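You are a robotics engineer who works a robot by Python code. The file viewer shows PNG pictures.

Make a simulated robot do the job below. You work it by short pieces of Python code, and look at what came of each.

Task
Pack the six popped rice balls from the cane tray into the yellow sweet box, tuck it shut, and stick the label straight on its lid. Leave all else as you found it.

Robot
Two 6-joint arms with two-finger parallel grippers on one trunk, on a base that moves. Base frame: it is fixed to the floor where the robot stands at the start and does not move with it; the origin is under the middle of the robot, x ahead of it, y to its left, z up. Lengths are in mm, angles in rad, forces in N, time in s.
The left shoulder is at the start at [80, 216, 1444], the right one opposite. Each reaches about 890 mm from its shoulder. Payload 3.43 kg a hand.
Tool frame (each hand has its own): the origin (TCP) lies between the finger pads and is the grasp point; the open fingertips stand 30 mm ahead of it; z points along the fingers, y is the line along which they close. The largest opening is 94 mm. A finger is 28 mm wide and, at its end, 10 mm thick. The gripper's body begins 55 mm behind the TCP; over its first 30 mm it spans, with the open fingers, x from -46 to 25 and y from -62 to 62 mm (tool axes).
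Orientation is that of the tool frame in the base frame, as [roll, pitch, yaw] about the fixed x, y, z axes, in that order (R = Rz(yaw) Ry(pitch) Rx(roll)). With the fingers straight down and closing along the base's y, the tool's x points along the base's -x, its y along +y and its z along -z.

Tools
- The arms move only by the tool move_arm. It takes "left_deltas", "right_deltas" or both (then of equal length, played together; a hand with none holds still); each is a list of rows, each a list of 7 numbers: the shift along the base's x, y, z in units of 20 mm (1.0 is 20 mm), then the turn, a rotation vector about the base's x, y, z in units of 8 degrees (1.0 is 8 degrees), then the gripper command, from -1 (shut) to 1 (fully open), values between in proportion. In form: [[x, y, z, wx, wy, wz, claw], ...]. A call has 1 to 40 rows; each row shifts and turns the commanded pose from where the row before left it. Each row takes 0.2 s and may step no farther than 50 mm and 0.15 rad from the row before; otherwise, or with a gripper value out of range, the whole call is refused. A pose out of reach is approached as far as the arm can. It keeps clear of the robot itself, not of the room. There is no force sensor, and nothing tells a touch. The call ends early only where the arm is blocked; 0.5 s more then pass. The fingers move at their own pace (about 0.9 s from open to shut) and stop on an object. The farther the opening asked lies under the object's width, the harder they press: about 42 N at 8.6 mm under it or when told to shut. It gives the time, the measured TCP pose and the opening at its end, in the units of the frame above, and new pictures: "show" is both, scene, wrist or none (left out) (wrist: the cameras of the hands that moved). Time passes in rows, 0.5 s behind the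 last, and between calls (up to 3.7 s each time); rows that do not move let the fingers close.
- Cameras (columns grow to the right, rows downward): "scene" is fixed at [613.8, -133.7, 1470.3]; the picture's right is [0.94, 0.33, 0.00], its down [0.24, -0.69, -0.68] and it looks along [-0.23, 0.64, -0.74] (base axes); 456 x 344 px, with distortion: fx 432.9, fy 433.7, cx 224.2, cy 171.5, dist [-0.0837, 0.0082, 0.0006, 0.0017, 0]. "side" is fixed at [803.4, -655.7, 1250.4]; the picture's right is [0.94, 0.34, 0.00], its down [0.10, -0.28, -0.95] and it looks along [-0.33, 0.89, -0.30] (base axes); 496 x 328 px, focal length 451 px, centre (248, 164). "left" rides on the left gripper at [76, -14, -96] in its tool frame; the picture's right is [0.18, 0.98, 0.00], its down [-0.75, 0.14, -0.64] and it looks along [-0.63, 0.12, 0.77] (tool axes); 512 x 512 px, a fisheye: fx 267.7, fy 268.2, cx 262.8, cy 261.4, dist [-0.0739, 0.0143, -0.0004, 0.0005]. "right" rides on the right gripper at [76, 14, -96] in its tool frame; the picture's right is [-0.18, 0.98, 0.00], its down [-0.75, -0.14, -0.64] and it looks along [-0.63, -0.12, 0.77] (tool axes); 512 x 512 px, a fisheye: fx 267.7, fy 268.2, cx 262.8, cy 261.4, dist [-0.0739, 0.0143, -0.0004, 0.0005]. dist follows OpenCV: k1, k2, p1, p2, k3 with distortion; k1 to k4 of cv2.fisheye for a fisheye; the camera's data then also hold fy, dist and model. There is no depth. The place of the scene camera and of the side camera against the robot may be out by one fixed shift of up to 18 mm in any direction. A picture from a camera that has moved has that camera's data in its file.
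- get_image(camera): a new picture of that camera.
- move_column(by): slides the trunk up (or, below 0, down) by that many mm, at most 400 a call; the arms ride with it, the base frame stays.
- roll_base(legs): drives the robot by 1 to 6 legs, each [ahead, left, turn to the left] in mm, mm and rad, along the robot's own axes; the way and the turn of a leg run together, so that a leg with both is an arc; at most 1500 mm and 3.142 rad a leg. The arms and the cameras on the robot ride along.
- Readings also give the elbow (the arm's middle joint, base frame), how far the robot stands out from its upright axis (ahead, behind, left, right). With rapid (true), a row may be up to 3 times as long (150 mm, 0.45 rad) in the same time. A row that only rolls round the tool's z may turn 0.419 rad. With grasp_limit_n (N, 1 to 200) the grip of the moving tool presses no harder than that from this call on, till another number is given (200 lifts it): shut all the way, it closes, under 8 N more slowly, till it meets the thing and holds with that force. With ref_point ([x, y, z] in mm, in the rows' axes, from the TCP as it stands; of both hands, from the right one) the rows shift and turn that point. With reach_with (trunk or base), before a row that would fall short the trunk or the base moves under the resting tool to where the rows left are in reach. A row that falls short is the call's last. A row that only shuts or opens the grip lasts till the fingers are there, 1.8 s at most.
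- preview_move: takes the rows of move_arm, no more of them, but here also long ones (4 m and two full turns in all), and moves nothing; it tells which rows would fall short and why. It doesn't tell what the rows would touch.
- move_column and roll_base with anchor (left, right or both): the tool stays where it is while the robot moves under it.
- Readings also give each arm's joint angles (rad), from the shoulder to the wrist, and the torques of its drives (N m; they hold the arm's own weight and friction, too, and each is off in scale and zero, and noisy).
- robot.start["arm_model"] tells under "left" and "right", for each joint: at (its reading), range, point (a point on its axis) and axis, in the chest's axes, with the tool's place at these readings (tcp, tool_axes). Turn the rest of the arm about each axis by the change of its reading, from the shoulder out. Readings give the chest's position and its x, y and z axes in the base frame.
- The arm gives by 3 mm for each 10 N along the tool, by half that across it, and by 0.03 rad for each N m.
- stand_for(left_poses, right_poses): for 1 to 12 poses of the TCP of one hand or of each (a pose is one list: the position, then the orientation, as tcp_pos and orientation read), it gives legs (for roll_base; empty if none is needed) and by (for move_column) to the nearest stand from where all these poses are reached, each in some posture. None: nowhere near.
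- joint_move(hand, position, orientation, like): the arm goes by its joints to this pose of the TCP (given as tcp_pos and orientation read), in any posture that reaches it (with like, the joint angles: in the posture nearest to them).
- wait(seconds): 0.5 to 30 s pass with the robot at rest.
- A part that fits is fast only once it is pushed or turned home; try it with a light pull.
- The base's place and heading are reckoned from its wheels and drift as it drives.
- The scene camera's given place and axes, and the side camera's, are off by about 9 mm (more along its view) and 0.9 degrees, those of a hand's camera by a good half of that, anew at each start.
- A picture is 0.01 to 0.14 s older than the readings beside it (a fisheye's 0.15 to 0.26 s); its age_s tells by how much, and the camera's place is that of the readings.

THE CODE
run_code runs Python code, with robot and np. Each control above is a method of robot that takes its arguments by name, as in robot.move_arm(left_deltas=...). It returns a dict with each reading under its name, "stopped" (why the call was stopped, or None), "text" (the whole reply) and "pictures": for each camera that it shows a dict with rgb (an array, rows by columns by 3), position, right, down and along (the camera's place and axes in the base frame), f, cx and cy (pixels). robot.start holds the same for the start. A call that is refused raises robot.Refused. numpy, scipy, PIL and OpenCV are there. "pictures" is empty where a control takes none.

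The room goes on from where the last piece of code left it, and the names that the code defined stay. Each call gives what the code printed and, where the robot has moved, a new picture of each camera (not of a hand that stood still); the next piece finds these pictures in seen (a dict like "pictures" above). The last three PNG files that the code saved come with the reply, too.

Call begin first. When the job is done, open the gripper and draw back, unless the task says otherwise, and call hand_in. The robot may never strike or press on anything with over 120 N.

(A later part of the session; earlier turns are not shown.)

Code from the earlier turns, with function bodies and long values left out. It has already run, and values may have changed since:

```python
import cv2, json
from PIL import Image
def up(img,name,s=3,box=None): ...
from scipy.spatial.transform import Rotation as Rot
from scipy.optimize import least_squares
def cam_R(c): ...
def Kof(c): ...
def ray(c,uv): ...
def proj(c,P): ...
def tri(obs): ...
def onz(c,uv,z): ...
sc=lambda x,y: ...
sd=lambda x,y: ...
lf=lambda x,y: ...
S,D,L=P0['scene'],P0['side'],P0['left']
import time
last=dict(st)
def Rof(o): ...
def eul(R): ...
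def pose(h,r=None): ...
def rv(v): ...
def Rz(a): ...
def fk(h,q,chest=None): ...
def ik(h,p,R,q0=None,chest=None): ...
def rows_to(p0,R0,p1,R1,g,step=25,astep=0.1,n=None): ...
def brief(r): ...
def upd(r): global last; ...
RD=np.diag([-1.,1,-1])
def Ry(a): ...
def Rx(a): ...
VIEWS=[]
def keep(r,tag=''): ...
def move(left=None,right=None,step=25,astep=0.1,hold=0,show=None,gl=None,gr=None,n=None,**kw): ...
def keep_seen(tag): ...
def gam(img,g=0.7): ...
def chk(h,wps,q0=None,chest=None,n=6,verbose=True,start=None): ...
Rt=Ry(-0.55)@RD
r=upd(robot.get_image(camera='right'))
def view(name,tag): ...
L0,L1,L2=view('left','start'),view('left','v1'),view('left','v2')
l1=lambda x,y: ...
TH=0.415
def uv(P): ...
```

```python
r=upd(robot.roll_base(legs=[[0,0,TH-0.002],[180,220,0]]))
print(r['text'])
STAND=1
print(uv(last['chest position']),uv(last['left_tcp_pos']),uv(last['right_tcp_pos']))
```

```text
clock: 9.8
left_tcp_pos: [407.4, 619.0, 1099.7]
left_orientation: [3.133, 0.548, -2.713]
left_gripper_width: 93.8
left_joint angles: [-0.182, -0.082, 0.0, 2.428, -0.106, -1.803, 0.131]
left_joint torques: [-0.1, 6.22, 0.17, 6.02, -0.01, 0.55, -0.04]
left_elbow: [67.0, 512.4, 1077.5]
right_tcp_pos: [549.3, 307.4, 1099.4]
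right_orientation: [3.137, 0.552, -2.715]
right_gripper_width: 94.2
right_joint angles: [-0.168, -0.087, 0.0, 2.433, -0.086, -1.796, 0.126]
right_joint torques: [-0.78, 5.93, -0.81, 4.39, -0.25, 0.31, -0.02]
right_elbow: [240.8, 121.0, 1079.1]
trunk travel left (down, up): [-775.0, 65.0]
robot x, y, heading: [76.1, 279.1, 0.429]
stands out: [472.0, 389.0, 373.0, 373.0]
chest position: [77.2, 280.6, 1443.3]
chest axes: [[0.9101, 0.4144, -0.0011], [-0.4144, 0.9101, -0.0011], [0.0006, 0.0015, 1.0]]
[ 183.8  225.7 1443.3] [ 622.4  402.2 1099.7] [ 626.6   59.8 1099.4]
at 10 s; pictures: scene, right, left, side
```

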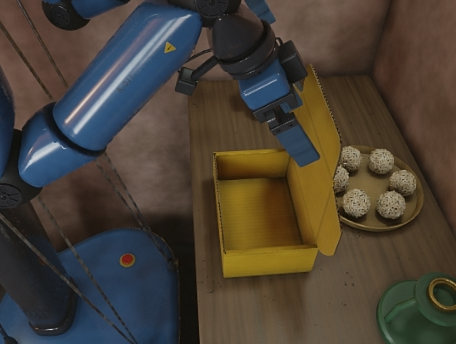

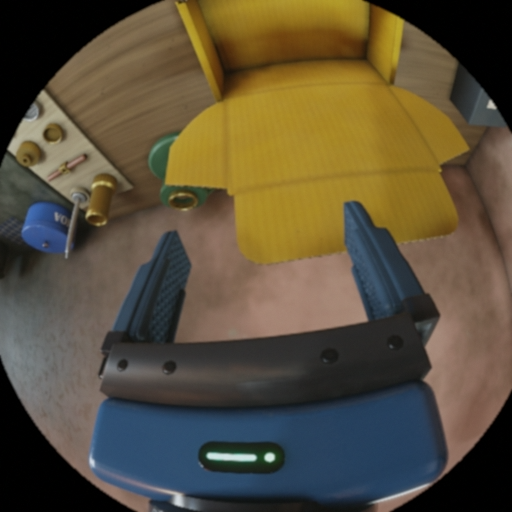

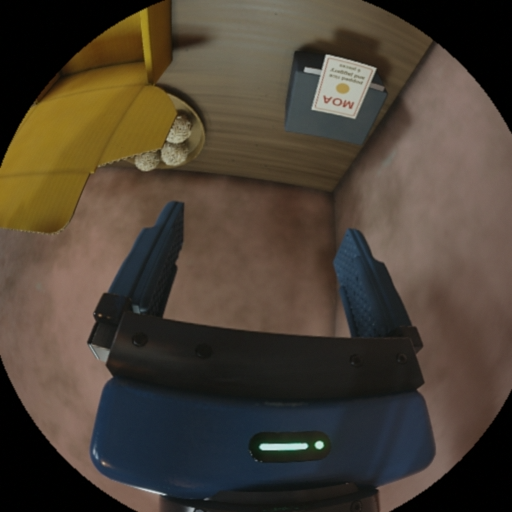

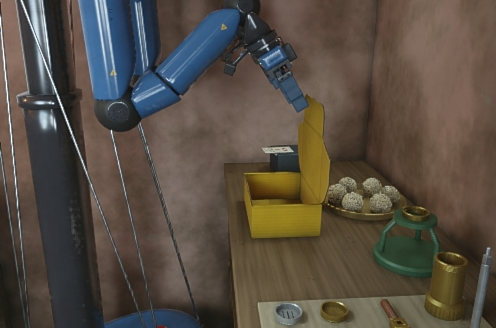

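```python
keep_seen('s1')
T=Rz(TH)
def nz(v): v=np.array(v,float); return v/np.linalg.norm(v)
def ori(z,xh):
    z=nz(z); x=np.array(xh,float); x=nz(x-z*(x@z)); return np.stack([x,np.cross(z,x),z],1)
def B(p,R=None): return (T@np.array(p,float) if p is not None else None, T@R if R is not None else None)
def tp(h):
    p,R=pose(h); return T.T@p,T.T@R
# obstacles in the table frame: (lo,hi)
OBS={'table':([495,-520,0],[985,590,780]),'wallL':([-500,578,0],[1000,700,2500]),'wallB':([982,-900,0],[1100,700,2500]),
 'lid':([686,-3,856],[712,234,1082]),'flaps':([684,-56,856],[708,288,1005]),
 'bfront':([543,-4,780],[549,232,857]),'bback':([696,-4,780],[704,232,857]),'bL':([543,222,780],[704,233,857]),'bR':([543,-4,780],[704,7,857]),
 'disp':([600,420,780],[730,545,862]),'green':([740,-260,780],[880,-110,900])}
def spheres(h,q,chest=None,w=94):
    t,R,pts=fk(h,q,chest); out=[]
    for s in np.linspace(0,1,7): out.append(('upper',pts[1]+(pts[3]-pts[1])*s,58))
    for s in np.linspace(0,1,9): out.append(('fore',pts[3]+(pts[5]-pts[3])*s,50))
    out.append(('wrist',pts[6],45)); out.append(('wrist',(pts[5]+pts[6])/2,45))
    for x in(-34,13):
        for y in(-50,0,50):
            for z in(-67,-95,-120): out.append(('body',t+R@np.array([x,y,z]),12))
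    out.append(('cam',t+R@np.array([80,-14 if h=='left' else 14,-104]),24))
    for sg in(-1,1):
        for x in(-8,8):
            for z in(24,5,-15,-40): out.append(('finger',t+R@np.array([x,sg*(w/2+(5 if z>0 else 9)),z]),6 if z>0 else 9))
    return [(n,T.T@p,r) for n,p,r in out]
def clear(h,q,chest=None,w=94,skip=()):
    res={}
    for n,p,r in spheres(h,q,chest,w):
        for k,(lo,hi) in OBS.items():
            if k in skip or (n,k) in skip: continue
            d=np.linalg.norm(np.maximum(0,np.maximum(np.array(lo)-p,p-np.array(hi))))-r
            if d<res.get((n,k),1e9): res[(n,k)]=d
    return res
def plan(h,wps,chest=None,q0=None,w=None,start=None,skip=(),n=6,verbose=True):
    wb=[B(*x) for x in wps]; w=w or last[h+'_gripper_width']
    e,Q=chk(h,wb,q0=q0,chest=chest,verbose=False,start=B(*start) if start else None,n=n)
    worst=1e9
    for i in range(len(wps)):
        res={}
        for q in Q[i*n:(i+1)*n]:
            for k,d in clear(h,q,chest,w,skip).items(): res[k]=min(d,res.get(k,1e9))
        s=sorted(res.items(),key=lambda x:x[1])[:3]; worst=min(worst,s[0][1])
        if verbose: print(h,i,np.round(Q[(i+1)*n-1],2).tolist(),[(a+'/'+b,round(d)) for (a,b),d in s])
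    if verbose: print('ik err',round(e,1))
    return e,worst,Q
def go(left=None,right=None,minclear=5,skip=(),check=True,**kw):
    a={}
    for h,wps in(('left',left),('right',right)):
        if wps is None: continue
        if isinstance(wps,tuple): wps=[wps]
        if check:
            e,wc,_=plan(h,wps,skip=skip,verbose=False,n=4)
            if e>3 or wc<minclear:
                plan(h,wps,skip=skip); raise RuntimeError(f'plan not ok {h} ik {e:.1f} clear {wc:.0f}')
        a[h]=[B(*x) for x in wps]
    return move(**a,**kw)
def show_state():
    for h in('left','right'):
        p,R=tp(h); print(h,p,'z',np.round(R[:,2],2).tolist(),'x',np.round(R[:,0],2).tolist(),'w',last[h+'_gripper_width'],'q',np.round(last[h+'_joint angles'],2).tolist())
    print('chest',uv(last['chest position']),'t',last['clock'])
def down(yaw=0,pitch=0,roll=0): return Rz(yaw)@Rx(roll)@Ry(-pitch)@RD
LV=[([590,400,1020],down(0,0.1)),([600,350,1000],down(-0.9,0.15)),([560,400,980],down(0.6,0.2)),([560,300,1000],down(-0.3,0.1,-0.3)),([570,240,1020],down(0,0.15))]
RV=[([590,0,1020],down(0,0.15)),([600,-120,1000],down(0.9,0.15)),([560,-120,980],down(-0.5,0.2)),([550,-80,1000],down(0.3,0.1,0.3)),([570,-40,1020],down(0,0.15))]
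plan('left',LV);plan('right',RV);
```

```text
left 0 [-0.15, -0.05, 0.0, 2.19, -0.02, -2.01, 0.13] [('upper/wallL', 78), ('fore/wallL', 88), ('finger/flaps', 88)]
left 1 [-0.22, -0.01, 0.0, 2.09, 0.1, -1.96, -0.65] [('upper/wallL', 78), ('finger/flaps', 87), ('fore/wallL', 89)]
left 2 [-0.25, -0.18, 0.0, 2.19, -0.16, -1.87, 0.78] [('upper/wallL', 71), ('fore/wallL', 79), ('finger/flaps', 98)]
left 3 [-0.27, -0.07, 0.0, 2.13, 0.33, -1.95, 0.11] [('upper/wallL', 71), ('fore/wallL', 79), ('finger/flaps', 96)]
left 4 [-0.64, 0.05, 0.0, 2.09, -0.1, -2.01, 0.58] [('upper/wallL', 78), ('body/lid', 81), ('fore/wallL', 91)]
ik err 7.7
right 0 [0.05, -0.08, 0.0, 2.23, 0.01, -2.0, -0.03] [('finger/lid', 41), ('body/lid', 61), ('finger/flaps', 63)]
right 1 [0.47, 0.04, 0.0, 2.03, 0.17, -2.01, -1.28] [('body/lid', 61), ('finger/flaps', 65), ('finger/lid', 85)]
right 2 [0.42, -0.16, 0.0, 2.17, -0.02, -1.81, 0.09] [('finger/flaps', 85), ('body/flaps', 88), ('body/lid', 100)]
right 3 [0.51, -0.12, 0.0, 2.13, 0.33, -2.01, -0.62] [('finger/flaps', 90), ('body/flaps', 93), ('body/lid', 105)]
right 4 [0.2, -0.12, 0.0, 2.27, 0.03, -2.0, -0.17] [('body/lid', 81), ('finger/flaps', 97), ('finger/lid', 99)]
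ik err 29.2
at 10 s; pictures: none, as the robot has not moved
```

```python
LV=[([590,400,1010],down(0,0.2)),([600,350,1000],down(-0.9,0.2)),([560,400,960],down(0.6,0.15)),([560,300,990],down(-0.3,0.15,-0.3)),([580,260,1010],down(0,0.2))]
RV=[([590,0,1010],down(0,0.25)),([600,-120,980],down(0.9,0.2)),([560,-120,970],down(-0.5,0.15)),([550,-80,980],down(0.3,0.15,0.3)),([570,-60,1000],down(0,0.25))]
for i,(a,b) in enumerate(zip(LV,RV)):
    r=go(left=a,right=b,hold=2,show='both',step=30,astep=0.12); keep(r,f'c{i}')
show_state()
def sheet(vs,name,cols=3,s=1):
    ims=[gam(v['rgb']) for v in vs]
    while len(ims)%cols: ims.append(np.zeros_like(ims[0]))
    im=np.vstack([np.hstack(ims[i:i+cols]) for i in range(0,len(ims),cols)])
    Image.fromarray(cv2.resize(im,None,fx=s,fy=s,interpolation=cv2.INTER_CUBIC)).save(name)
sheet([view('left',f'c{i}') for i in range(5)],'a.png');sheet([view('right',f'c{i}') for i in range(5)],'b.png')
```

```text
off target left [-0.4 -2.5 -0.6] 0.003
off target right [ 0.  -2.3  2.6] 0.005
right 0 [0.53, -0.11, 0.0, 2.07, 0.36, -2.01, -0.64] [('body/flaps', 87), ('finger/flaps', 92), ('finger/bR', 102)]
ik err 11.7
Traceback (most recent call last):
  File "code11", line 5, in <module>
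    r=go(left=a,right=b,hold=2,show='both',step=30,astep=0.12); keep(r,f'c{i}')
  File "code10", line 56, in go
    plan(h,wps,skip=skip); raise RuntimeError(f'plan not ok {h} ik {e:.1f} clear {wc:.0f}')
                           ^^^^^^^^^^^^^^^^^^^^^^^^^^^^^^^^^^^^^^^^^^^^^^^^^^^^^^^^^^^^^^^^
RuntimeError: plan not ok right ik 11.7 clear 89
at 17 s; pictures: scene, right, left, side
```

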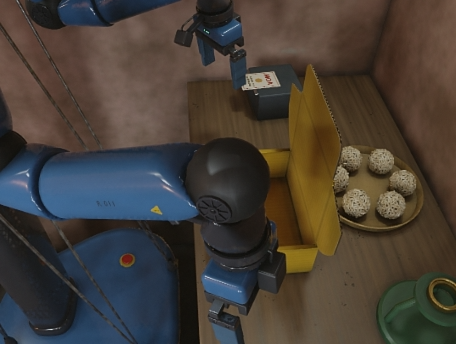

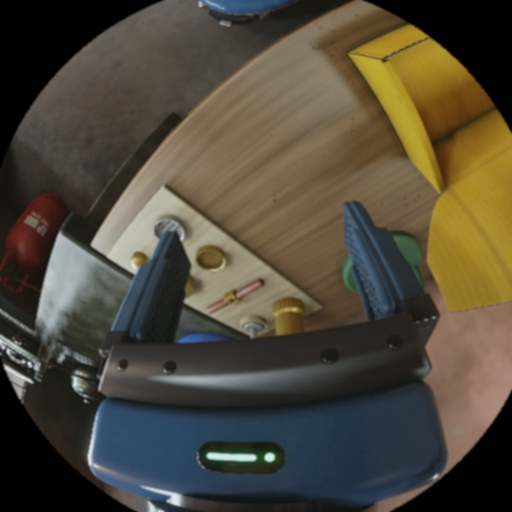

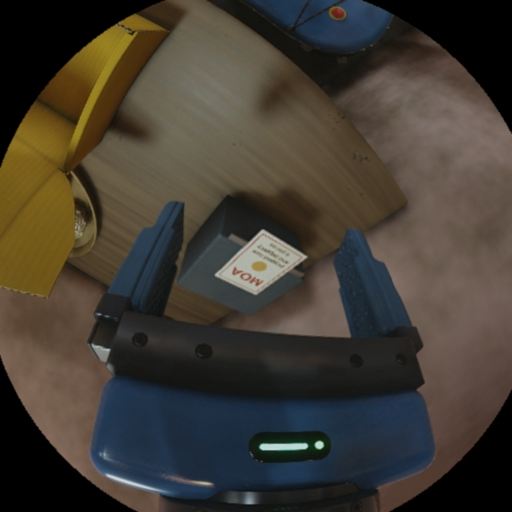

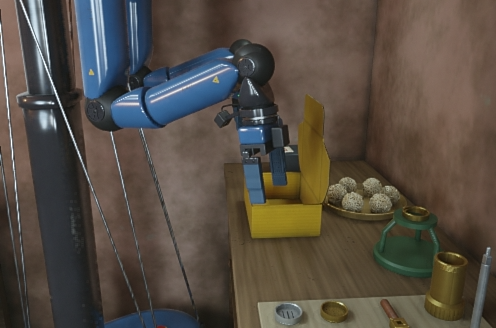

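```python
RV[3]=([550,-80,960],down(0.3,0.2,0.3))
for i in (3,4):
    r=go(left=LV[i],right=RV[i],hold=2,show='both',step=30,astep=0.12); keep(r,f'c{i}')
show_state()
def sheet(vs,name,cols=3,s=1):
    ims=[gam(v['rgb']) for v in vs]
    while len(ims)%cols: ims.append(np.zeros_like(ims[0]))
    im=np.vstack([np.hstack(ims[i:i+cols]) for i in range(0,len(ims),cols)])
    Image.fromarray(cv2.resize(im,None,fx=s,fy=s,interpolation=cv2.INTER_CUBIC)).save(name)
sheet([view('left',f'c{i}') for i in range(5)],'a.png');sheet([view('right',f'c{i}') for i in range(5)],'b.png')
```

```text
off target right [1.9 1.5 1.1] 0.005
left [ 579.4  259.5 1010. ] z [0.2, 0.0, -0.98] x [-0.98, -0.0, -0.2] w 93.8 q [-0.59, 0.02, 0.0, 2.09, -0.12, -1.94, 0.52]
right [ 572.3  -59.4 1001.1] z [0.25, -0.0, -0.97] x [-0.97, 0.0, -0.25] w 94.2 q [0.27, -0.19, 0.0, 2.25, 0.06, -1.82, -0.24]
chest [ 182.4  224.3 1443.6] t 20.4
at 20 s; pictures: scene, right, left, side, a.png, b.png
```

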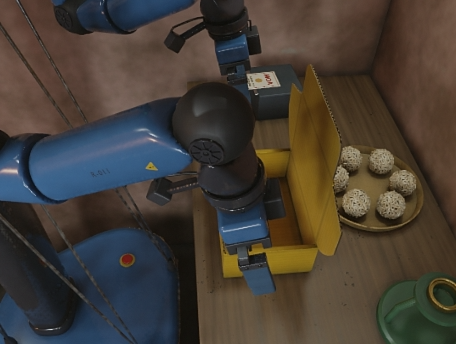

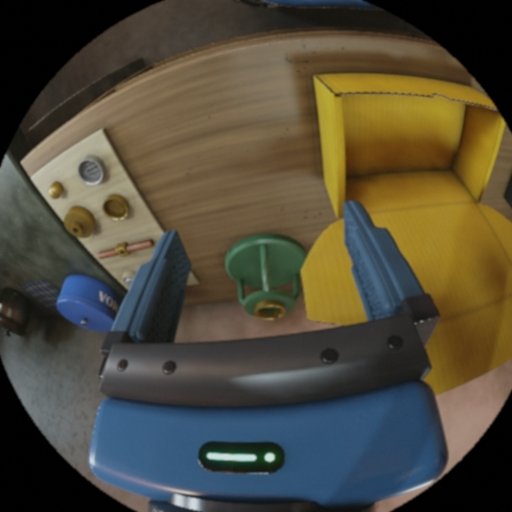

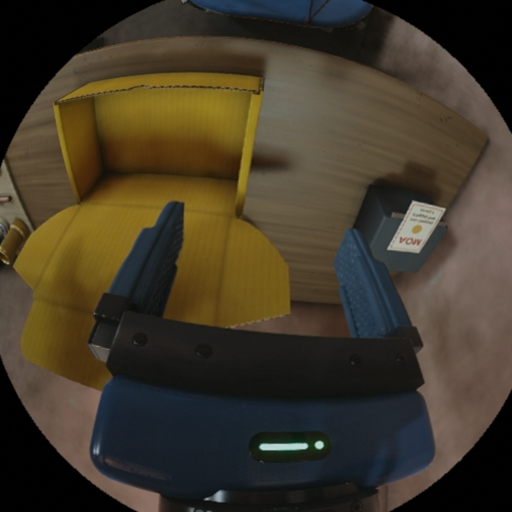

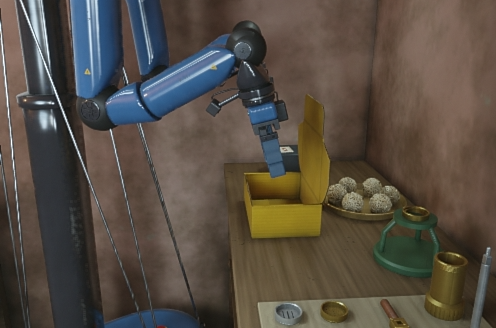

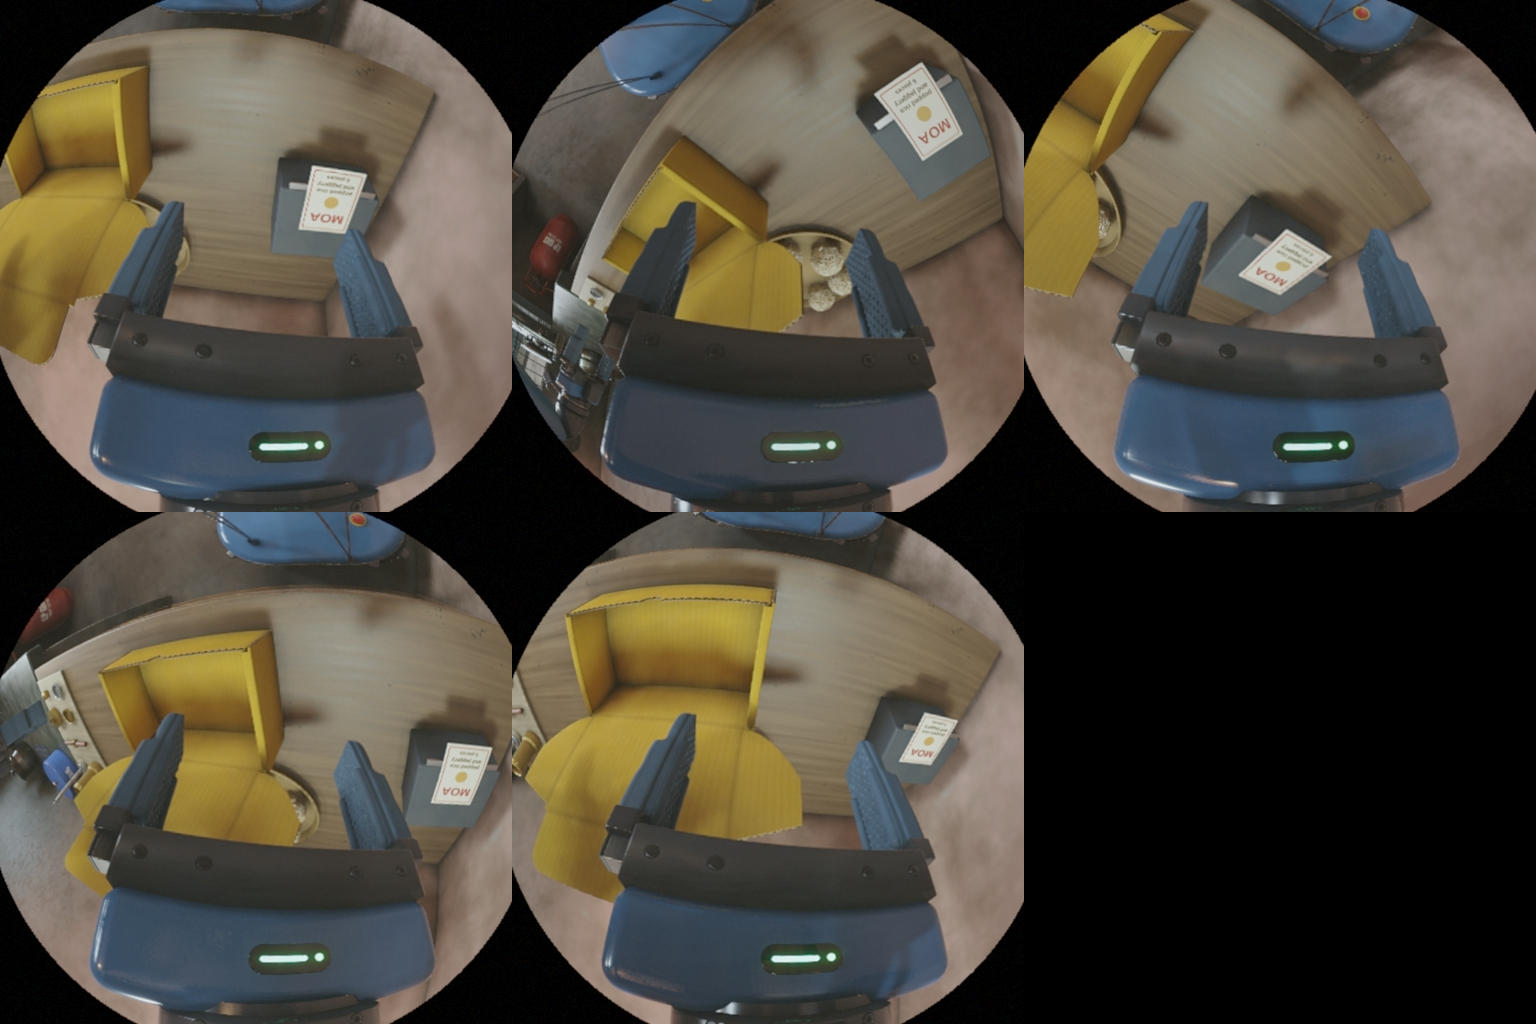

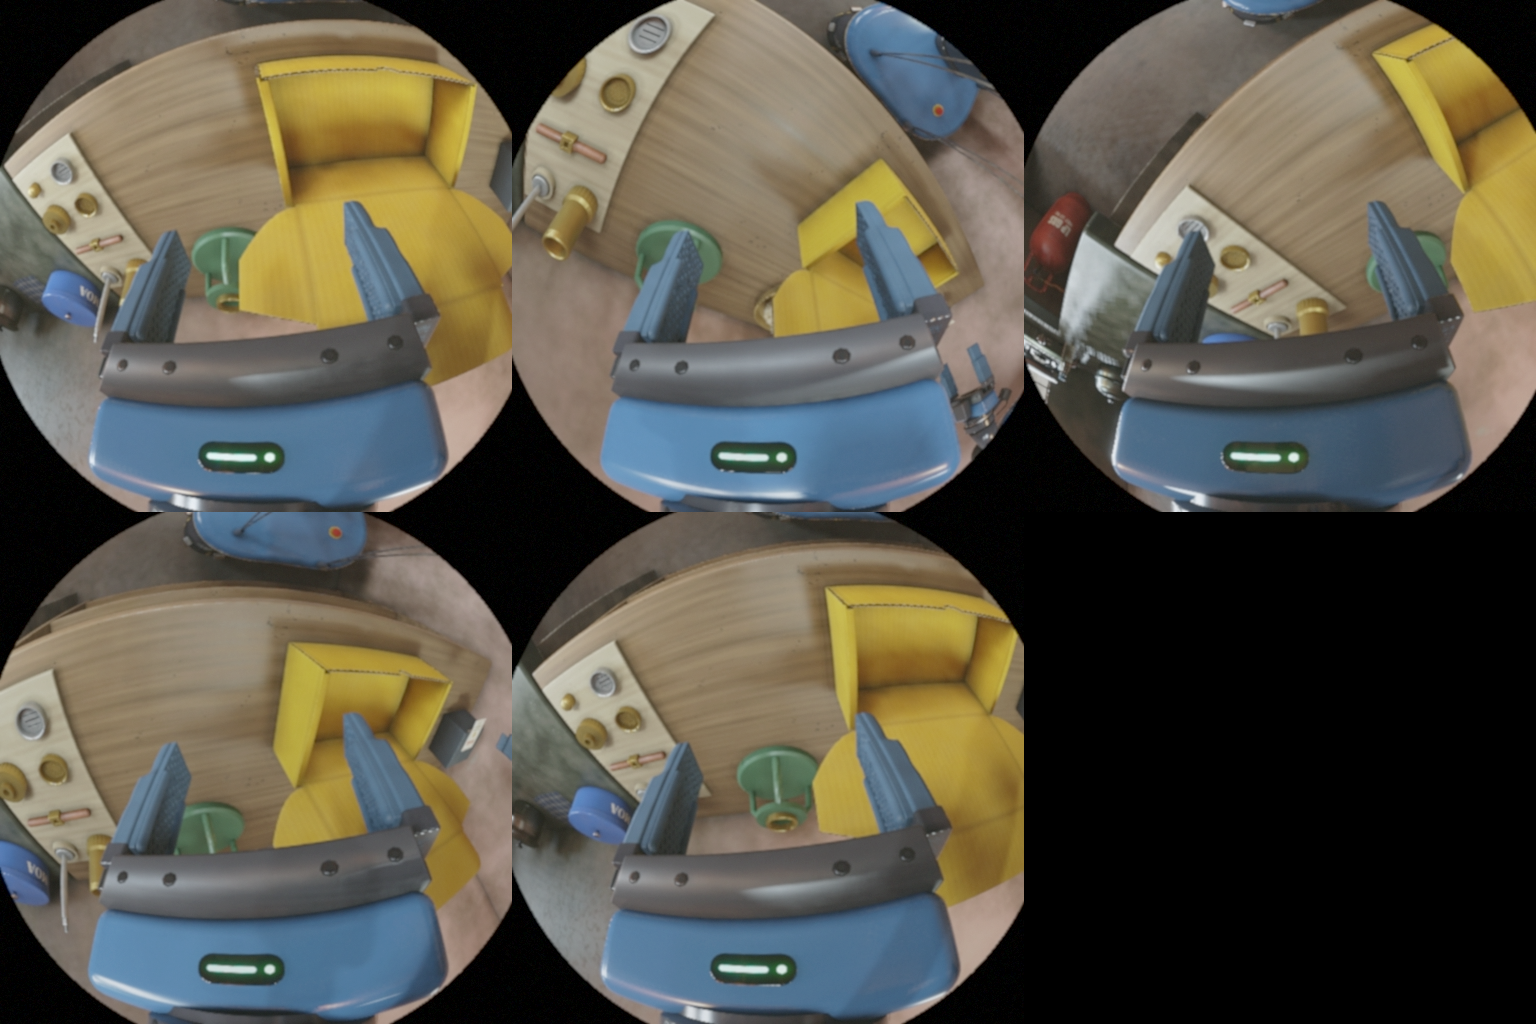

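```python
off={0:(0,0),1:(512,0),2:(1024,0),3:(0,512),4:(512,512)}
OB=[]
def add(name,tag,d,f=lambda x,y:(x,y)):
    v=view(name,tag)
    for k,p in d.items(): OB.append((v,k,np.array(f(*p),float)))
def addS(name,i,d): add(name,f'c{i}',d,lambda x,y:(x-off[i][0],y-off[i][1]))
addS('left',0,dict(A=(367,174),B=(312,166),C=(299,228),D=(346,234),tc=(435,95),bfl=(147,66),tfl=(120,80),wc=(325,301),bbl=(151,180),dfr=(271,252)))
addS('left',1,dict(A=(921,62),B=(875,93),C=(924,161),D=(963,133),wc=(1001,219),bfl=(683,138),tfl=(665,163),bbl=(767,207),dfr=(921,199),tfr=(604,253)))
addS('left',2,dict(A=(1330,258),B=(1289,229),C=(1239,275),D=(1280,295),tc=(1432,205),bfl=(1193,32),tfl=(1159,32),dfr=(1202,284),fL=(1073,297)))
addS('left',3,dict(A=(492,747),B=(447,743),C=(431,803),D=(471,805),bfl=(271,630),tfl=(248,647),tfr=(101,671),bbl=(283,751),dfr=(406,825),wc=(437,864)))
addS('left',4,dict(A=(957,721),B=(924,713),C=(899,760),D=(931,765),tc=(1001,652),tfl=(774,603),tfr=(566,614),fL=(802,825),fR=(526,778)))
addS('right',0,dict(tfr=(257,78),tfl=(477,84),fR=(240,311),m1=(63,172),m2=(85,206),m3=(35,190),bc=(72,134)))
addS('right',1,dict(bfr=(880,159),bbr=(799,227),m1=(650,34),m2=(617,93),bc=(715,14),bc2=(601,233),tfl=(959,273)))
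addS('right',2,dict(bfr=(1373,53),tfr=(1409,61),fR=(1474,311),m2=(1235,258),m3=(1162,260),bc=(1188,185),bc2=(1345,308)))
addS('right',3,dict(bfr=(290,643),tfr=(324,672),tfl=(451,682),bbr=(274,748),m1=(32,720),m2=(54,769),bc=(52,670)))
addS('right',4,dict(bfr=(826,587),tfr=(846,606),tfl=(1018,622),fR=(818,831),m1=(603,683),m2=(629,719),m3=(569,702),bc=(614,642),bc2=(711,797)))
add('scene','start',dict(tfr=(213,858),tfl=(175,450),bfr=(217,950),bbr=(567,925),A=(271,138),B=(291,202),C=(442,185),D=(416,125),wc=(803,140),fL=(492,171),fR=(686,770),tbr=(591,832),lcl=(527,208),lcr=(652,555),
   b1=(746,652),b2=(886,659),b3=(932,571),b4=(845,485),b5=(718,475)),sc)
add('side','start',dict(tfr=(207,543),tfl=(180,413),bfr=(208,673),bbr=(480,663),A=(247,311),B=(262,333),C=(375,328),D=(359,306),wc=(660,361),fL=(393,219),fR=(521,362),tbr=(489,538),lcl=(415,200),lcr=(491,270),
   b1=(611,530),b2=(722,533),b3=(760,500),b4=(688,467),b5=(591,462),m1=(355,962),m2=(538,956),bc=(231,929)),sd)
CAL={k:np.zeros(6) for k in('left','right','scene','side')}
def cc(v,cal=None):
    """calibrated camera, in the table frame"""
    x=(cal or CAL)[v['name']]; R=cam_R(v); c=dict(v)
    c['position']=T.T@(np.array(v['position'])+R.T@x[:3]); R2=rv(x[3:]).T@R@T
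    c['right'],c['down'],c['along']=R2; return c
def BA(OB,verbose=True):
    global CAL,PT
    names=sorted({k for _,k,_ in OB if sum(1 for _,j,_ in OB if j==k)>1}); O=[o for o in OB if o[1] in names]
    X0=[tri([(cc(v),p) for v,k,p in O if k==n])[0] for n in names]; cams=list(CAL)
    vs={id(v):v for v,_,_ in O}
    def un(x): return {c:x[6*i:6*i+6] for i,c in enumerate(cams)},dict(zip(names,x[24:].reshape(-1,3)))
    def f(x):
        cal,P=un(x); C={i:cc(v,cal) for i,v in vs.items()}; res=np.zeros((len(O),2))
        for i in vs:
            ii=[j for j,o in enumerate(O) if id(o[0])==i]
            res[ii]=proj(C[i],[P[O[j][1]] for j in ii])-np.array([O[j][2] for j in ii])
        res/=np.array([0.9 if o[0]['name'] in('left','right') else 0.4 for o in O])[:,None]
        pr=[cal[c]/(np.r_[[3]*3,[.006]*3] if c in('left','right') else np.r_[[15]*3,[.015]*3]) for c in cams]
        return np.r_[res.ravel(),np.concatenate(pr)]
    s=least_squares(f,np.r_[np.concatenate([CAL[c] for c in cams]),np.ravel(X0)],loss='soft_l1',x_scale='jac')
    CAL,PT=un(s.x); e=s.fun[:2*len(O)].reshape(-1,2)
    if verbose:
        print('rms',np.sqrt((e**2).mean()))
        for o,x in zip(O,e):
            if np.linalg.norm(x)>2.5: print('  big',o[0]['name'],o[0]['tag'],o[1],x)
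        for c in cams: print(c,CAL[c][:3],np.degrees(CAL[c][3:]).round(2).tolist())
        for k in names: print(k,PT[k])
BA(OB)
```

```text
rms 1.0936250479742908
  big left c1 bfl [-0.6 -2.5]
  big left c1 bbl [0.6 6. ]
  big left c1 tfr [-1.3  4.5]
  big left c2 B [-2.9 -0.3]
  big left c3 bbl [ 3.7 -0.4]
  big right c0 tfr [1.4 3.1]
  big right c0 tfl [-3.   1.8]
  big right c2 tfr [-4.6 -1.2]
  big right c4 tfr [-3.8 -1.2]
left [-0.9 -3.4 -9.1] [0.15, 0.02, 0.33]
right [ 0.6 -3.7 -5.2] [0.72, -0.09, -0.1]
scene [ 2.8  2.4 12.7] [0.19, -0.04, -0.76]
side [ 4.9  9.3 14.2] [0.61, -0.28, -0.08]
A [604.4 506.9 857.3]
B [611.8 448.1 854.9]
C [702.1 458.6 855.3]
D [695.4 519.4 856.2]
b1 [806.8 142.2 806.3]
b2 [875.6 133.9 805.8]
b3 [918.9 188.2 806.2]
b4 [890.6 248.5 808.7]
b5 [823.6 258.2 810.3]
bbl [672.8 265.2 833.6]
bbr [697.   17.1 776.9]
bc [ 532.  -246.3  784.8]
bc2 [ 884.7 -235.2  794.9]
bfl [533.7 245.7 789. ]
bfr [540.5  14.7 776.4]
dfr [748.6 434.9 858.6]
fL [688.5 303.9 976.5]
fR [696.1 -37.9 974.9]
lcl [ 690.   240.6 1002. ]
lcr [ 695.3   34.  1004.8]
m1 [ 578.8 -288.4  795.8]
m2 [ 654.2 -287.7  795. ]
m3 [ 573.9 -359.   810.1]
tbr [695.6  15.5 854.6]
tc [484.4 594.5 781.9]
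tfl [534.5 245.3 856.3]
tfr [539.6  12.6 856.3]
wc [984.2 604.6 778.5]
at 20 s; pictures: none, as the robot has not moved
```

```python
def overlay(v,lines=(),pts=(),box=None,s=3,g=0.7):
    c=cc(v); img=gam(v['rgb'],g); H,W=img.shape[:2]; box=box or (0,0,W,H)
    im=cv2.resize(img[box[1]:box[3],box[0]:box[2]],None,fx=s,fy=s,interpolation=cv2.INTER_CUBIC).copy()
    tf=lambda q:(q-np.array(box[:2])+.5)*s-.5
    for ln in lines:
        ln=np.array(ln,float)
        for a,b in zip(ln[:-1],ln[1:]):
            q=tf(proj(c,a+(b-a)*np.linspace(0,1,12)[:,None]))
            cv2.polylines(im,[np.round(q*16).astype(np.int32)],False,(255,0,255),1,cv2.LINE_AA,4)
    for p in pts:
        q=tf(proj(c,p))[0]; cv2.drawMarker(im,(int(round(q[0])),int(round(q[1]))),(0,255,0),cv2.MARKER_CROSS,9,1)
    return im
def save(im,name): Image.fromarray(im).save(name)
def fing(v,w):
    p,R=v['tcp']; p=T.T@p; R=T.T@R; L=[]
    for sg in(-1,1):
        L.append([p+R@np.array(x) for x in [(14,sg*w/2,-30),(14,sg*w/2,30),(-14,sg*w/2,30),(-14,sg*w/2,-30)]])
        L.append([p+R@np.array(x) for x in [(14,sg*w/2,30),(14,sg*(w/2+10),30),(14,sg*(w/2+10),10)]])
    return L
v=view('left','s1'); a=overlay(v,fing(v,94),box=(80,180,440,360),s=4,g=0.55)
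v=view('right','v1'); b=overlay(v,fing(v,94),box=(80,180,440,360),s=4)
save(np.vstack([a,b]),'a.png')
```

```text
at 20 s; pictures: a.png
```

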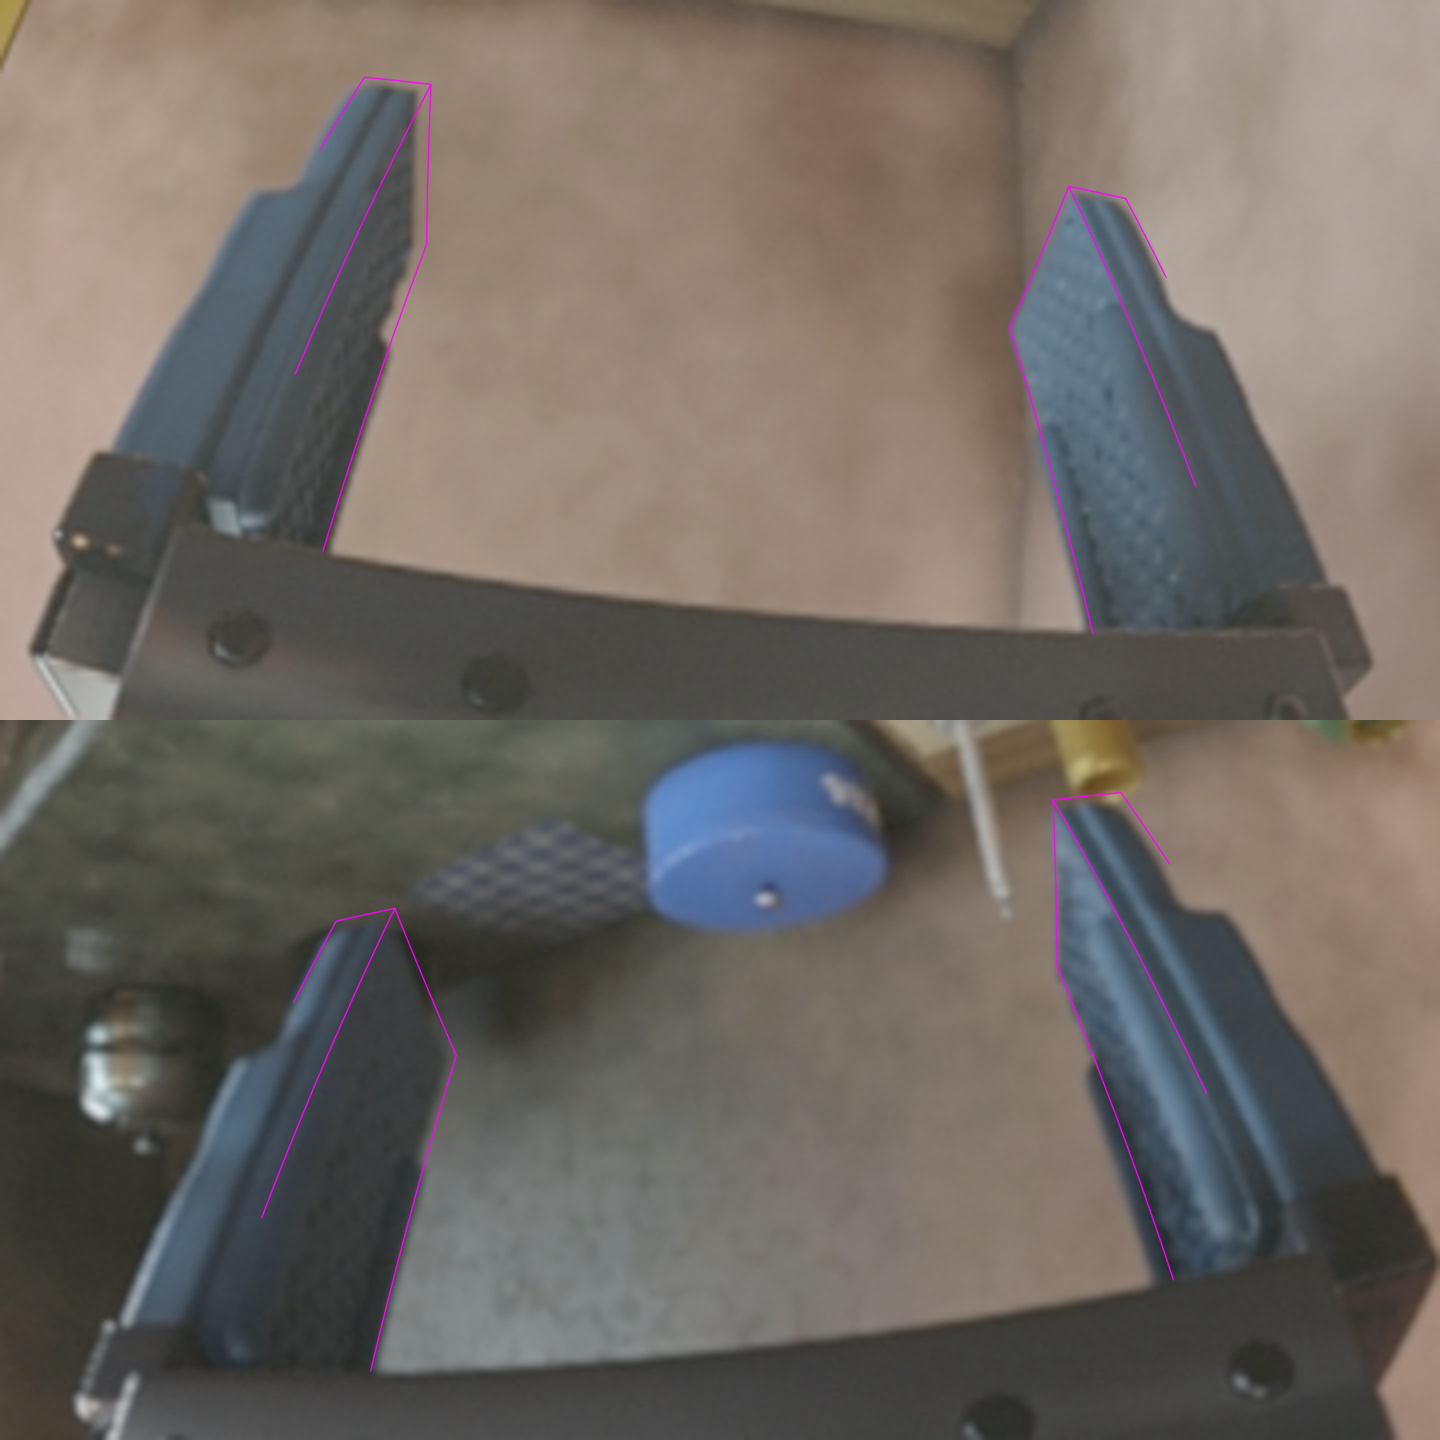

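```python
FIX=[]
def addfix(v,d,w=94):
    p,R=v['tcp']
    for t,q in d: FIX.append((v,T.T@(p+R@np.array(t)),np.array([80+(q[0]+.5)/4-.5,180+(q[1]+.5)/4-.5])))
addfix(view('left','s1'),[((13.5,-47,29.5),(418,93)),((-13.5,-47,29.5),(413,243)),((13.5,47,29.5),(1074,195)),((-13.5,47,29.5),(1011,330))])
addfix(view('right','v1'),[((13.5,-47,29.5),(394,200)),((-13.5,-47,29.5),(452,335)),((13.5,47,29.5),(1058,83)),((-13.5,47,29.5),(1057,247))])
def BA(OB,verbose=True):
    global CAL,PT
    names=sorted({k for _,k,_ in OB if sum(1 for _,j,_ in OB if j==k)>1}); O=[o for o in OB if o[1] in names]
    X0=[tri([(cc(v),p) for v,k,p in O if k==n])[0] for n in names]; cams=list(CAL)
    vs={id(v):v for v,_,_ in O}
    def un(x): return {c:x[6*i:6*i+6] for i,c in enumerate(cams)},dict(zip(names,x[24:].reshape(-1,3)))
    def f(x):
        cal,P=un(x); C={i:cc(v,cal) for i,v in vs.items()}; res=np.zeros((len(O),2))
        for i in vs:
            ii=[j for j,o in enumerate(O) if id(o[0])==i]
            res[ii]=proj(C[i],[P[O[j][1]] for j in ii])-np.array([O[j][2] for j in ii])
        res/=np.array([0.9 if o[0]['name'] in('left','right') else 0.4 for o in O])[:,None]
        pr=[cal[c]/(np.r_[[4]*3,[.006]*3] if c in('left','right') else np.r_[[15]*3,[.015]*3]) for c in cams]
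        fx=[(proj(cc(v,cal),P_)[0]-q)/(0.8 if v['name'] in('left','right') else 0.4) for v,P_,q in FIX]
        return np.r_[res.ravel(),np.concatenate(pr),np.ravel(fx)]
    s=least_squares(f,np.r_[np.concatenate([CAL[c] for c in cams]),np.ravel(X0)],loss='soft_l1',x_scale='jac')
    CAL,PT=un(s.x); e=s.fun[:2*len(O)].reshape(-1,2)
    if verbose:
        print('rms',np.sqrt((e**2).mean()),'fix',s.fun[-2*len(FIX):])
        for o,x in zip(O,e):
            if np.linalg.norm(x)>2.5: print('  big',o[0]['name'],o[0]['tag'],o[1],x)
        for c in cams: print(c,CAL[c][:3],np.degrees(CAL[c][3:]).round(2).tolist())
        for k in names: print(k,PT[k])
OB=[o for o in OB if o[1] not in('bbl','bfl') and not(o[1]=='tfr' and o[0]['name']=='right' and o[0]['tag'] in('c2','c3','c4'))]
BA(OB)
BX=dict(o=np.array([540.,13,777]),yaw=0.02,L=233,W=157,H=79)
def bx(p): return BX['o']+Rz(BX['yaw'])@np.array(p,float)
def boxlines():
    L_,W_,H_=BX['L'],BX['W'],BX['H']; c=[(0,0),(W_,0),(W_,L_),(0,L_),(0,0)]
    return [[bx((a,b,z)) for a,b in c] for z in(0,H_)]+[[bx((a,b,0)),bx((a,b,H_))] for a,b in c[:4]]
a=overlay(view('left','c4'),boxlines(),box=(20,50,300,250),s=3);b=overlay(view('right','c0'),boxlines(),box=(220,30,500,230),s=3)
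c=overlay(view('left','c3'),boxlines(),box=(50,90,330,290),s=3);d=overlay(view('right','c3'),boxlines(),box=(220,100,500,300),s=3)
save(np.vstack([np.hstack([a,b]),np.hstack([c,d])]),'a.png')
```

```text
rms 0.8969059454401765 fix [ 1.7 -0.2  2.3  1.6 -1.7 -0.3 -0.1  0.6 -0.3 -1.7  0.3  0.7 -1.2  0.5
  0.5 -0.3]
  big left c1 tfr [-1.9  4.1]
  big left c2 B [-3.6 -0.3]
  big right c0 tfl [-3.3  1.2]
  big right c0 m2 [2.6 0.3]
  big right c2 bc2 [2.4 0.8]
left [-0.1 -4.  -7.7] [0.2, -0.12, 0.37]
right [ 1.  -3.6 -4.5] [0.88, -0.23, -0.01]
scene [ 1.3  2.  12.7] [0.11, 0.06, -0.67]
side [ 2.8  9.1 13.6] [0.54, -0.18, -0.08]
A [605.  506.8 855.8]
B [612.4 448.1 853.4]
C [702.6 458.5 853.7]
D [696.1 519.3 854.6]
b1 [806.8 141.4 805.3]
b2 [875.6 132.9 804.8]
b3 [919.  187.1 805.3]
b4 [890.7 247.5 807.7]
b5 [823.8 257.4 809.1]
bbr [696.7  16.7 775.8]
bc [ 531.4 -246.4  783.8]
bc2 [ 885.1 -236.2  793.1]
bfr [540.4  14.8 775.1]
dfr [748.1 434.5 857.8]
fL [688.9 304.2 975. ]
fR [695.6 -38.3 974.2]
lcl [ 690.2  240.6 1000.8]
lcr [ 695.    33.8 1003.9]
m1 [ 578.1 -288.6  794.8]
m2 [ 653.7 -287.9  793.9]
m3 [ 572.4 -356.7  811. ]
tbr [695.2  15.1 853.7]
tc [485.3 595.4 779.8]
tfl [534.7 245.8 855. ]
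tfr [538.2  12.4 854.7]
wc [985.1 603.4 776.9]
at 20 s; pictures: a.png
```

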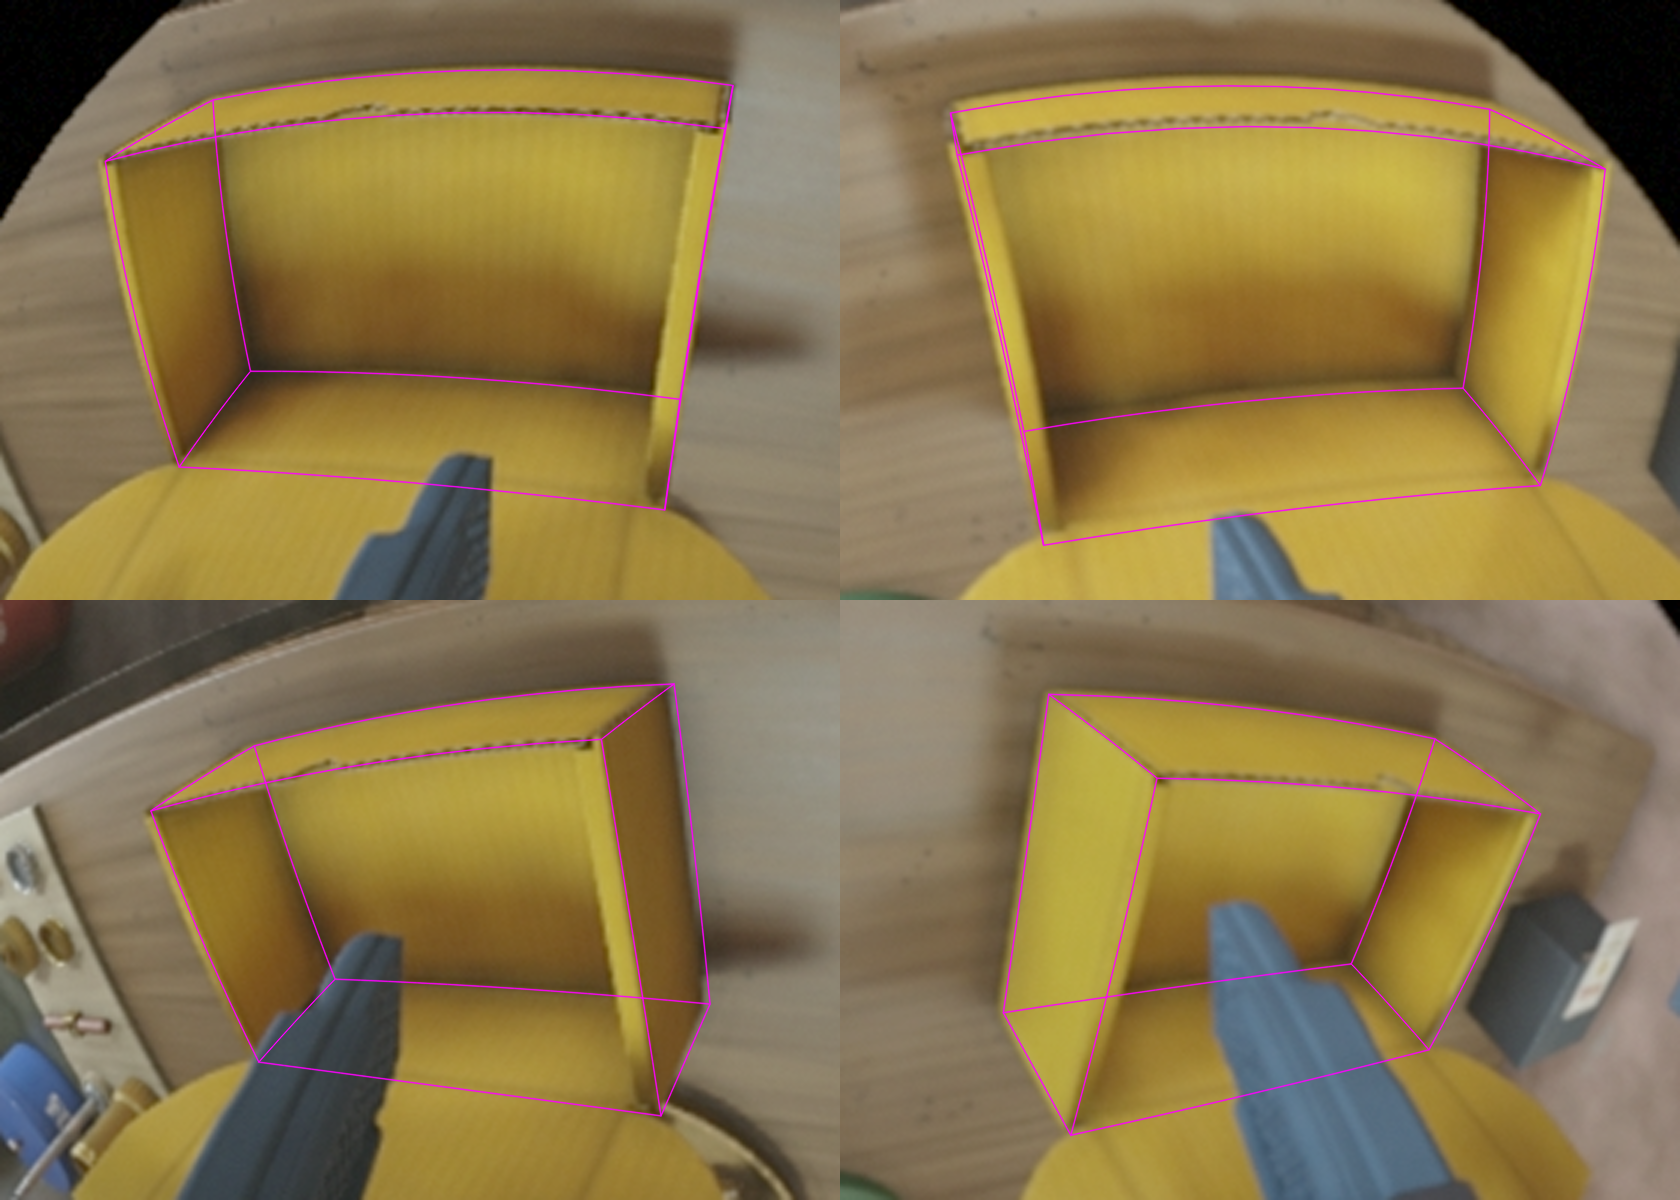

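```python
BX=dict(o=np.array([538.,11.5,776]),yaw=0.018,L=235,W=158,H=79)
cS,cD=cc(S|{'name':'scene'}),cc(D|{'name':'side'})
BALL={k:PT[k].copy() for k in('b1','b2','b3','b4','b5')}; BALL['b6']=tri([(cS,sc(660,557)),(cD,sd(548,494))])[0]
print(BALL['b6'], 'lid tip',tri([(cS,sc(560,96)),(cD,sd(432,96))]))
rim=[sc(700,722),sc(840,758),sc(960,720),sc(1012,630),sc(970,515),sc(760,421)]
rim2=[sd(510,540),sd(580,572),sd(680,583),sd(770,572),sd(828,532)]
def frim(x):
    return [np.linalg.norm(onz(cS,p,x[2])[:2]-x[:2])-x[3] for p in rim]+[.3*(np.linalg.norm(onz(cD,p,x[2])[:2]-x[:2])-x[3]) for p in rim2]
s=least_squares(frim,[850,195,795,115]); TRAY=s.x; print('tray',TRAY,s.fun)
OBS={'table':([490,-520,0],[985,605,777]),'wallL':([-500,594,0],[1000,700,2500]),'wallB':([983,-900,0],[1100,700,2500]),
 'lid':([686,28,855],[708,246,1078]),'flaps':([685,-40,855],[700,306,1000]),
 'bfront':([534,11,777],[542,247,856]),'bback':([690,11,777],[698,250,856]),'bL':([534,236,777],[695,250,856]),'bR':([537,11,777],[697,24,856]),
 'disp':([604,420,777],[762,548,859]),'green':([740,-220,777],[880,-80,900])}
def chest_at(z):
    c=np.array(last['chest position']); c[2]=z
    return c,np.array(last['chest axes']).T
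def ball_clear(h,q,chest,w,others):
    d=1e9;dr=1e9
    for n,p,r in spheres(h,q,chest,w):
        for k in others: d=min(d,np.linalg.norm(p-BALL[k])-r-28)
        dr=min(dr,np.hypot(np.linalg.norm(p[:2]-TRAY[:2])-TRAY[3],p[2]-TRAY[2])-r-2)
    return d,dr
def gR(az,tilt,up=True):
    # fingers point along azimuth az, tilted from straight down; closing line level
    z=np.array([np.sin(tilt)*np.cos(az),np.sin(tilt)*np.sin(az),-np.cos(tilt)])
    return ori(z,[0,0,1 if up else -1])
order=['b5','b4','b6','b3','b1','b2']
t0=time.time()
for zc in(1300,1240):
  ch=chest_at(zc)
  for i,k in enumerate(order):
    res=[]
    for az in np.radians([-105,-90,-75,-60,-45]):
      for tilt in np.radians([35,45,55]):
        R=gR(az,tilt); p=BALL[k]-R[:,2]*13
        q,e=ik('left',*B(p,R),q0=[-0.2,0.8,0,0.8,1.0,-1.2,1.5],chest=ch)
        if e>1: continue
        c=clear('left',q,ch,74,skip=(('finger','table'),)); m=min(c.items(),key=lambda x:x[1]); bc=ball_clear('left',q,ch,74,order[i+1:])
        res.append((round(min(m[1],bc[0]*4,bc[1]*4)),round(np.degrees(az)),round(np.degrees(tilt)),m[0],round(m[1]),round(min(bc[0],999)),round(bc[1]),np.round(q,2).tolist()))
    res.sort(reverse=True)
    for x in res[:2]: print(zc,k,x)
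print(time.time()-t0)
```

```text
[780.2 204.3 806.3] lid tip (array([ 692.6,  221.2, 1071.3]), [2.4, 2.4])
tray [850.3 202.1 791.3 115. ] [ 0.1  1.3 -1.3 -1.1  2.1 -0.9 -1.   1.3  0.3 -1.1 -0. ]
1300 b5 (-26, -45, 55, ('body', 'flaps'), -5, -7, 17, [-0.14, 0.24, 0.0, 1.37, 0.69, -0.9, 2.25])
1300 b5 (-27, -45, 45, ('body', 'flaps'), -7, -7, 20, [-0.17, 0.3, 0.0, 1.38, 0.49, -1.06, 2.41])
1300 b4 (37, -75, 45, ('finger', 'wallB'), 42, 26, 9, [-0.09, 0.9, 0.0, 0.33, 0.85, -1.1, 1.55])
1300 b4 (34, -75, 35, ('body', 'wallB'), 41, 27, 9, [-0.13, 0.89, 0.0, 0.43, 0.62, -1.15, 1.74])
1300 b6 (-12, -75, 55, ('body', 'flaps'), -6, 29, -3, [-0.15, 0.36, 0.0, 1.19, 0.93, -1.24, 1.79])
1300 b6 (-14, -75, 45, ('body', 'flaps'), -11, 29, -3, [-0.19, 0.38, 0.0, 1.25, 0.72, -1.31, 1.94])
1300 b3 (-25, -45, 55, ('fore', 'flaps'), -19, -6, 5, [-0.25, 0.63, 0.0, 0.73, 0.79, -0.65, 2.12])
1300 b3 (-25, -45, 35, ('fore', 'flaps'), -22, -6, 4, [-0.29, 0.82, 0.0, 0.57, 0.37, -0.87, 2.47])
1300 b1 (-27, -90, 55, ('fore', 'flaps'), -12, -7, 0, [-0.23, 0.71, 0.0, 0.6, 1.01, -1.25, 1.47])
1300 b1 (-28, -105, 35, ('fore', 'flaps'), 4, -7, 4, [-0.31, 0.99, 0.0, 0.22, 0.65, -1.25, 1.38])
1300 b2 (-35, -60, 35, ('fore', 'flaps'), -35, 999, 8, [-0.36, 0.77, 0.0, 0.65, 0.46, -0.98, 2.27])
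1300 b2 (-36, -60, 55, ('fore', 'flaps'), -36, 999, 11, [-0.29, 0.64, 0.0, 0.73, 0.91, -0.8, 1.91])
1240 b5 (-26, -45, 55, ('body', 'flaps'), -5, -7, 17, [-0.14, 0.25, 0.0, 1.55, 0.62, -1.05, 2.39])
1240 b5 (-27, -45, 45, ('body', 'flaps'), -7, -7, 20, [-0.17, 0.31, 0.0, 1.55, 0.46, -1.22, 2.5])
1240 b4 (37, -75, 55, ('body', 'table'), 37, 26, 10, [-0.05, 0.74, 0.0, 0.73, 0.96, -1.27, 1.67])
1240 b4 (37, -75, 45, ('finger', 'wallB'), 42, 26, 9, [-0.09, 0.76, 0.0, 0.8, 0.76, -1.33, 1.81])
1240 b6 (-12, -75, 55, ('body', 'flaps'), -6, 29, -3, [-0.15, 0.35, 0.0, 1.39, 0.88, -1.36, 1.95])
1240 b6 (-14, -75, 45, ('body', 'flaps'), -11, 29, -3, [-0.19, 0.39, 0.0, 1.43, 0.7, -1.45, 2.06])
1240 b3 (-25, -45, 55, ('fore', 'flaps'), -20, -6, 5, [-0.25, 0.58, 0.0, 1.02, 0.62, -0.82, 2.35])
1240 b3 (-29, -45, 45, ('fore', 'flaps'), -29, -6, 6, [-0.27, 0.65, 0.0, 0.98, 0.45, -0.97, 2.49])
1240 b1 (-27, -90, 55, ('fore', 'flaps'), -10, -7, 0, [-0.23, 0.63, 0.0, 0.94, 0.95, -1.39, 1.69])
1240 b1 (-29, -105, 55, ('fore', 'flaps'), -10, -7, 6, [-0.22, 0.92, 0.0, 0.39, 0.97, -1.46, 1.32])
1240 b2 (-19, -75, 55, ('fore', 'flaps'), -19, 999, 13, [-0.25, 0.75, 0.0, 0.72, 0.94, -1.11, 1.78])
1240 b2 (-32, -75, 45, ('fore', 'flaps'), -32, 999, 11, [-0.28, 0.78, 0.0, 0.74, 0.72, -1.17, 1.93])
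7.96148419380188
at 20 s; pictures: none, as the robot has not moved
```

```python
gw=lambda w: float(np.clip(w/47-1,-1,1))
def setobs(flaps=True,lid=True):
    o=BX['o']; 
    def bb(lo,hi):
        c=np.array([bx((a,b,z)) for a in(lo[0],hi[0]) for b in(lo[1],hi[1]) for z in(lo[2],hi[2])]); return c.min(0),c.max(0)
    OBS['bfront']=bb((0,0,0),(4,235,80));OBS['bback']=bb((154,0,0),(158,235,80));OBS['bR']=bb((0,0,0),(158,12,80));OBS['bL']=bb((0,223,0),(158,235,80))
    OBS['lid']=bb((152,14,80),(166,228,300));OBS['flaps']=bb((150,-54,80),(162,292,224))
    if not lid: OBS.pop('lid')
    if not flaps: OBS.pop('flaps')
setobs()
pw=bx((62,6,79)); print(pw)
Rw=down(BX['yaw'],0.0)
r=go(left=([580,380,1010],down(0,0.2)),right=([pw[0],pw[1],905],Rw),gr=gw(40),hold=3,skip=(('finger','bR'),),show='both')
show_state()
v=dict(r['pictures']['right'],name='right'); save(overlay(v,boxlines(),box=(130,60,430,360),s=3),'a.png')
```

```text
[599.9  18.6 855. ]
off target right [-1.2 -2.3 -2.4] 0.007
left [ 581.4  380.7 1009.7] z [0.19, 0.0, -0.98] x [-0.98, -0.0, -0.19] w 93.8 q [-0.22, -0.11, 0.0, 2.22, -0.04, -1.92, 0.19]
right [597.9  17.  902.6] z [-0.0, -0.0, -1.0] x [-1.0, -0.02, 0.0] w 39.7 q [-0.02, -0.06, 0.0, 1.83, -0.0, -1.78, 0.0]
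chest [ 182.2  224.  1442.8] t 22.3
at 22 s; pictures: scene, right, left, side, a.png
```

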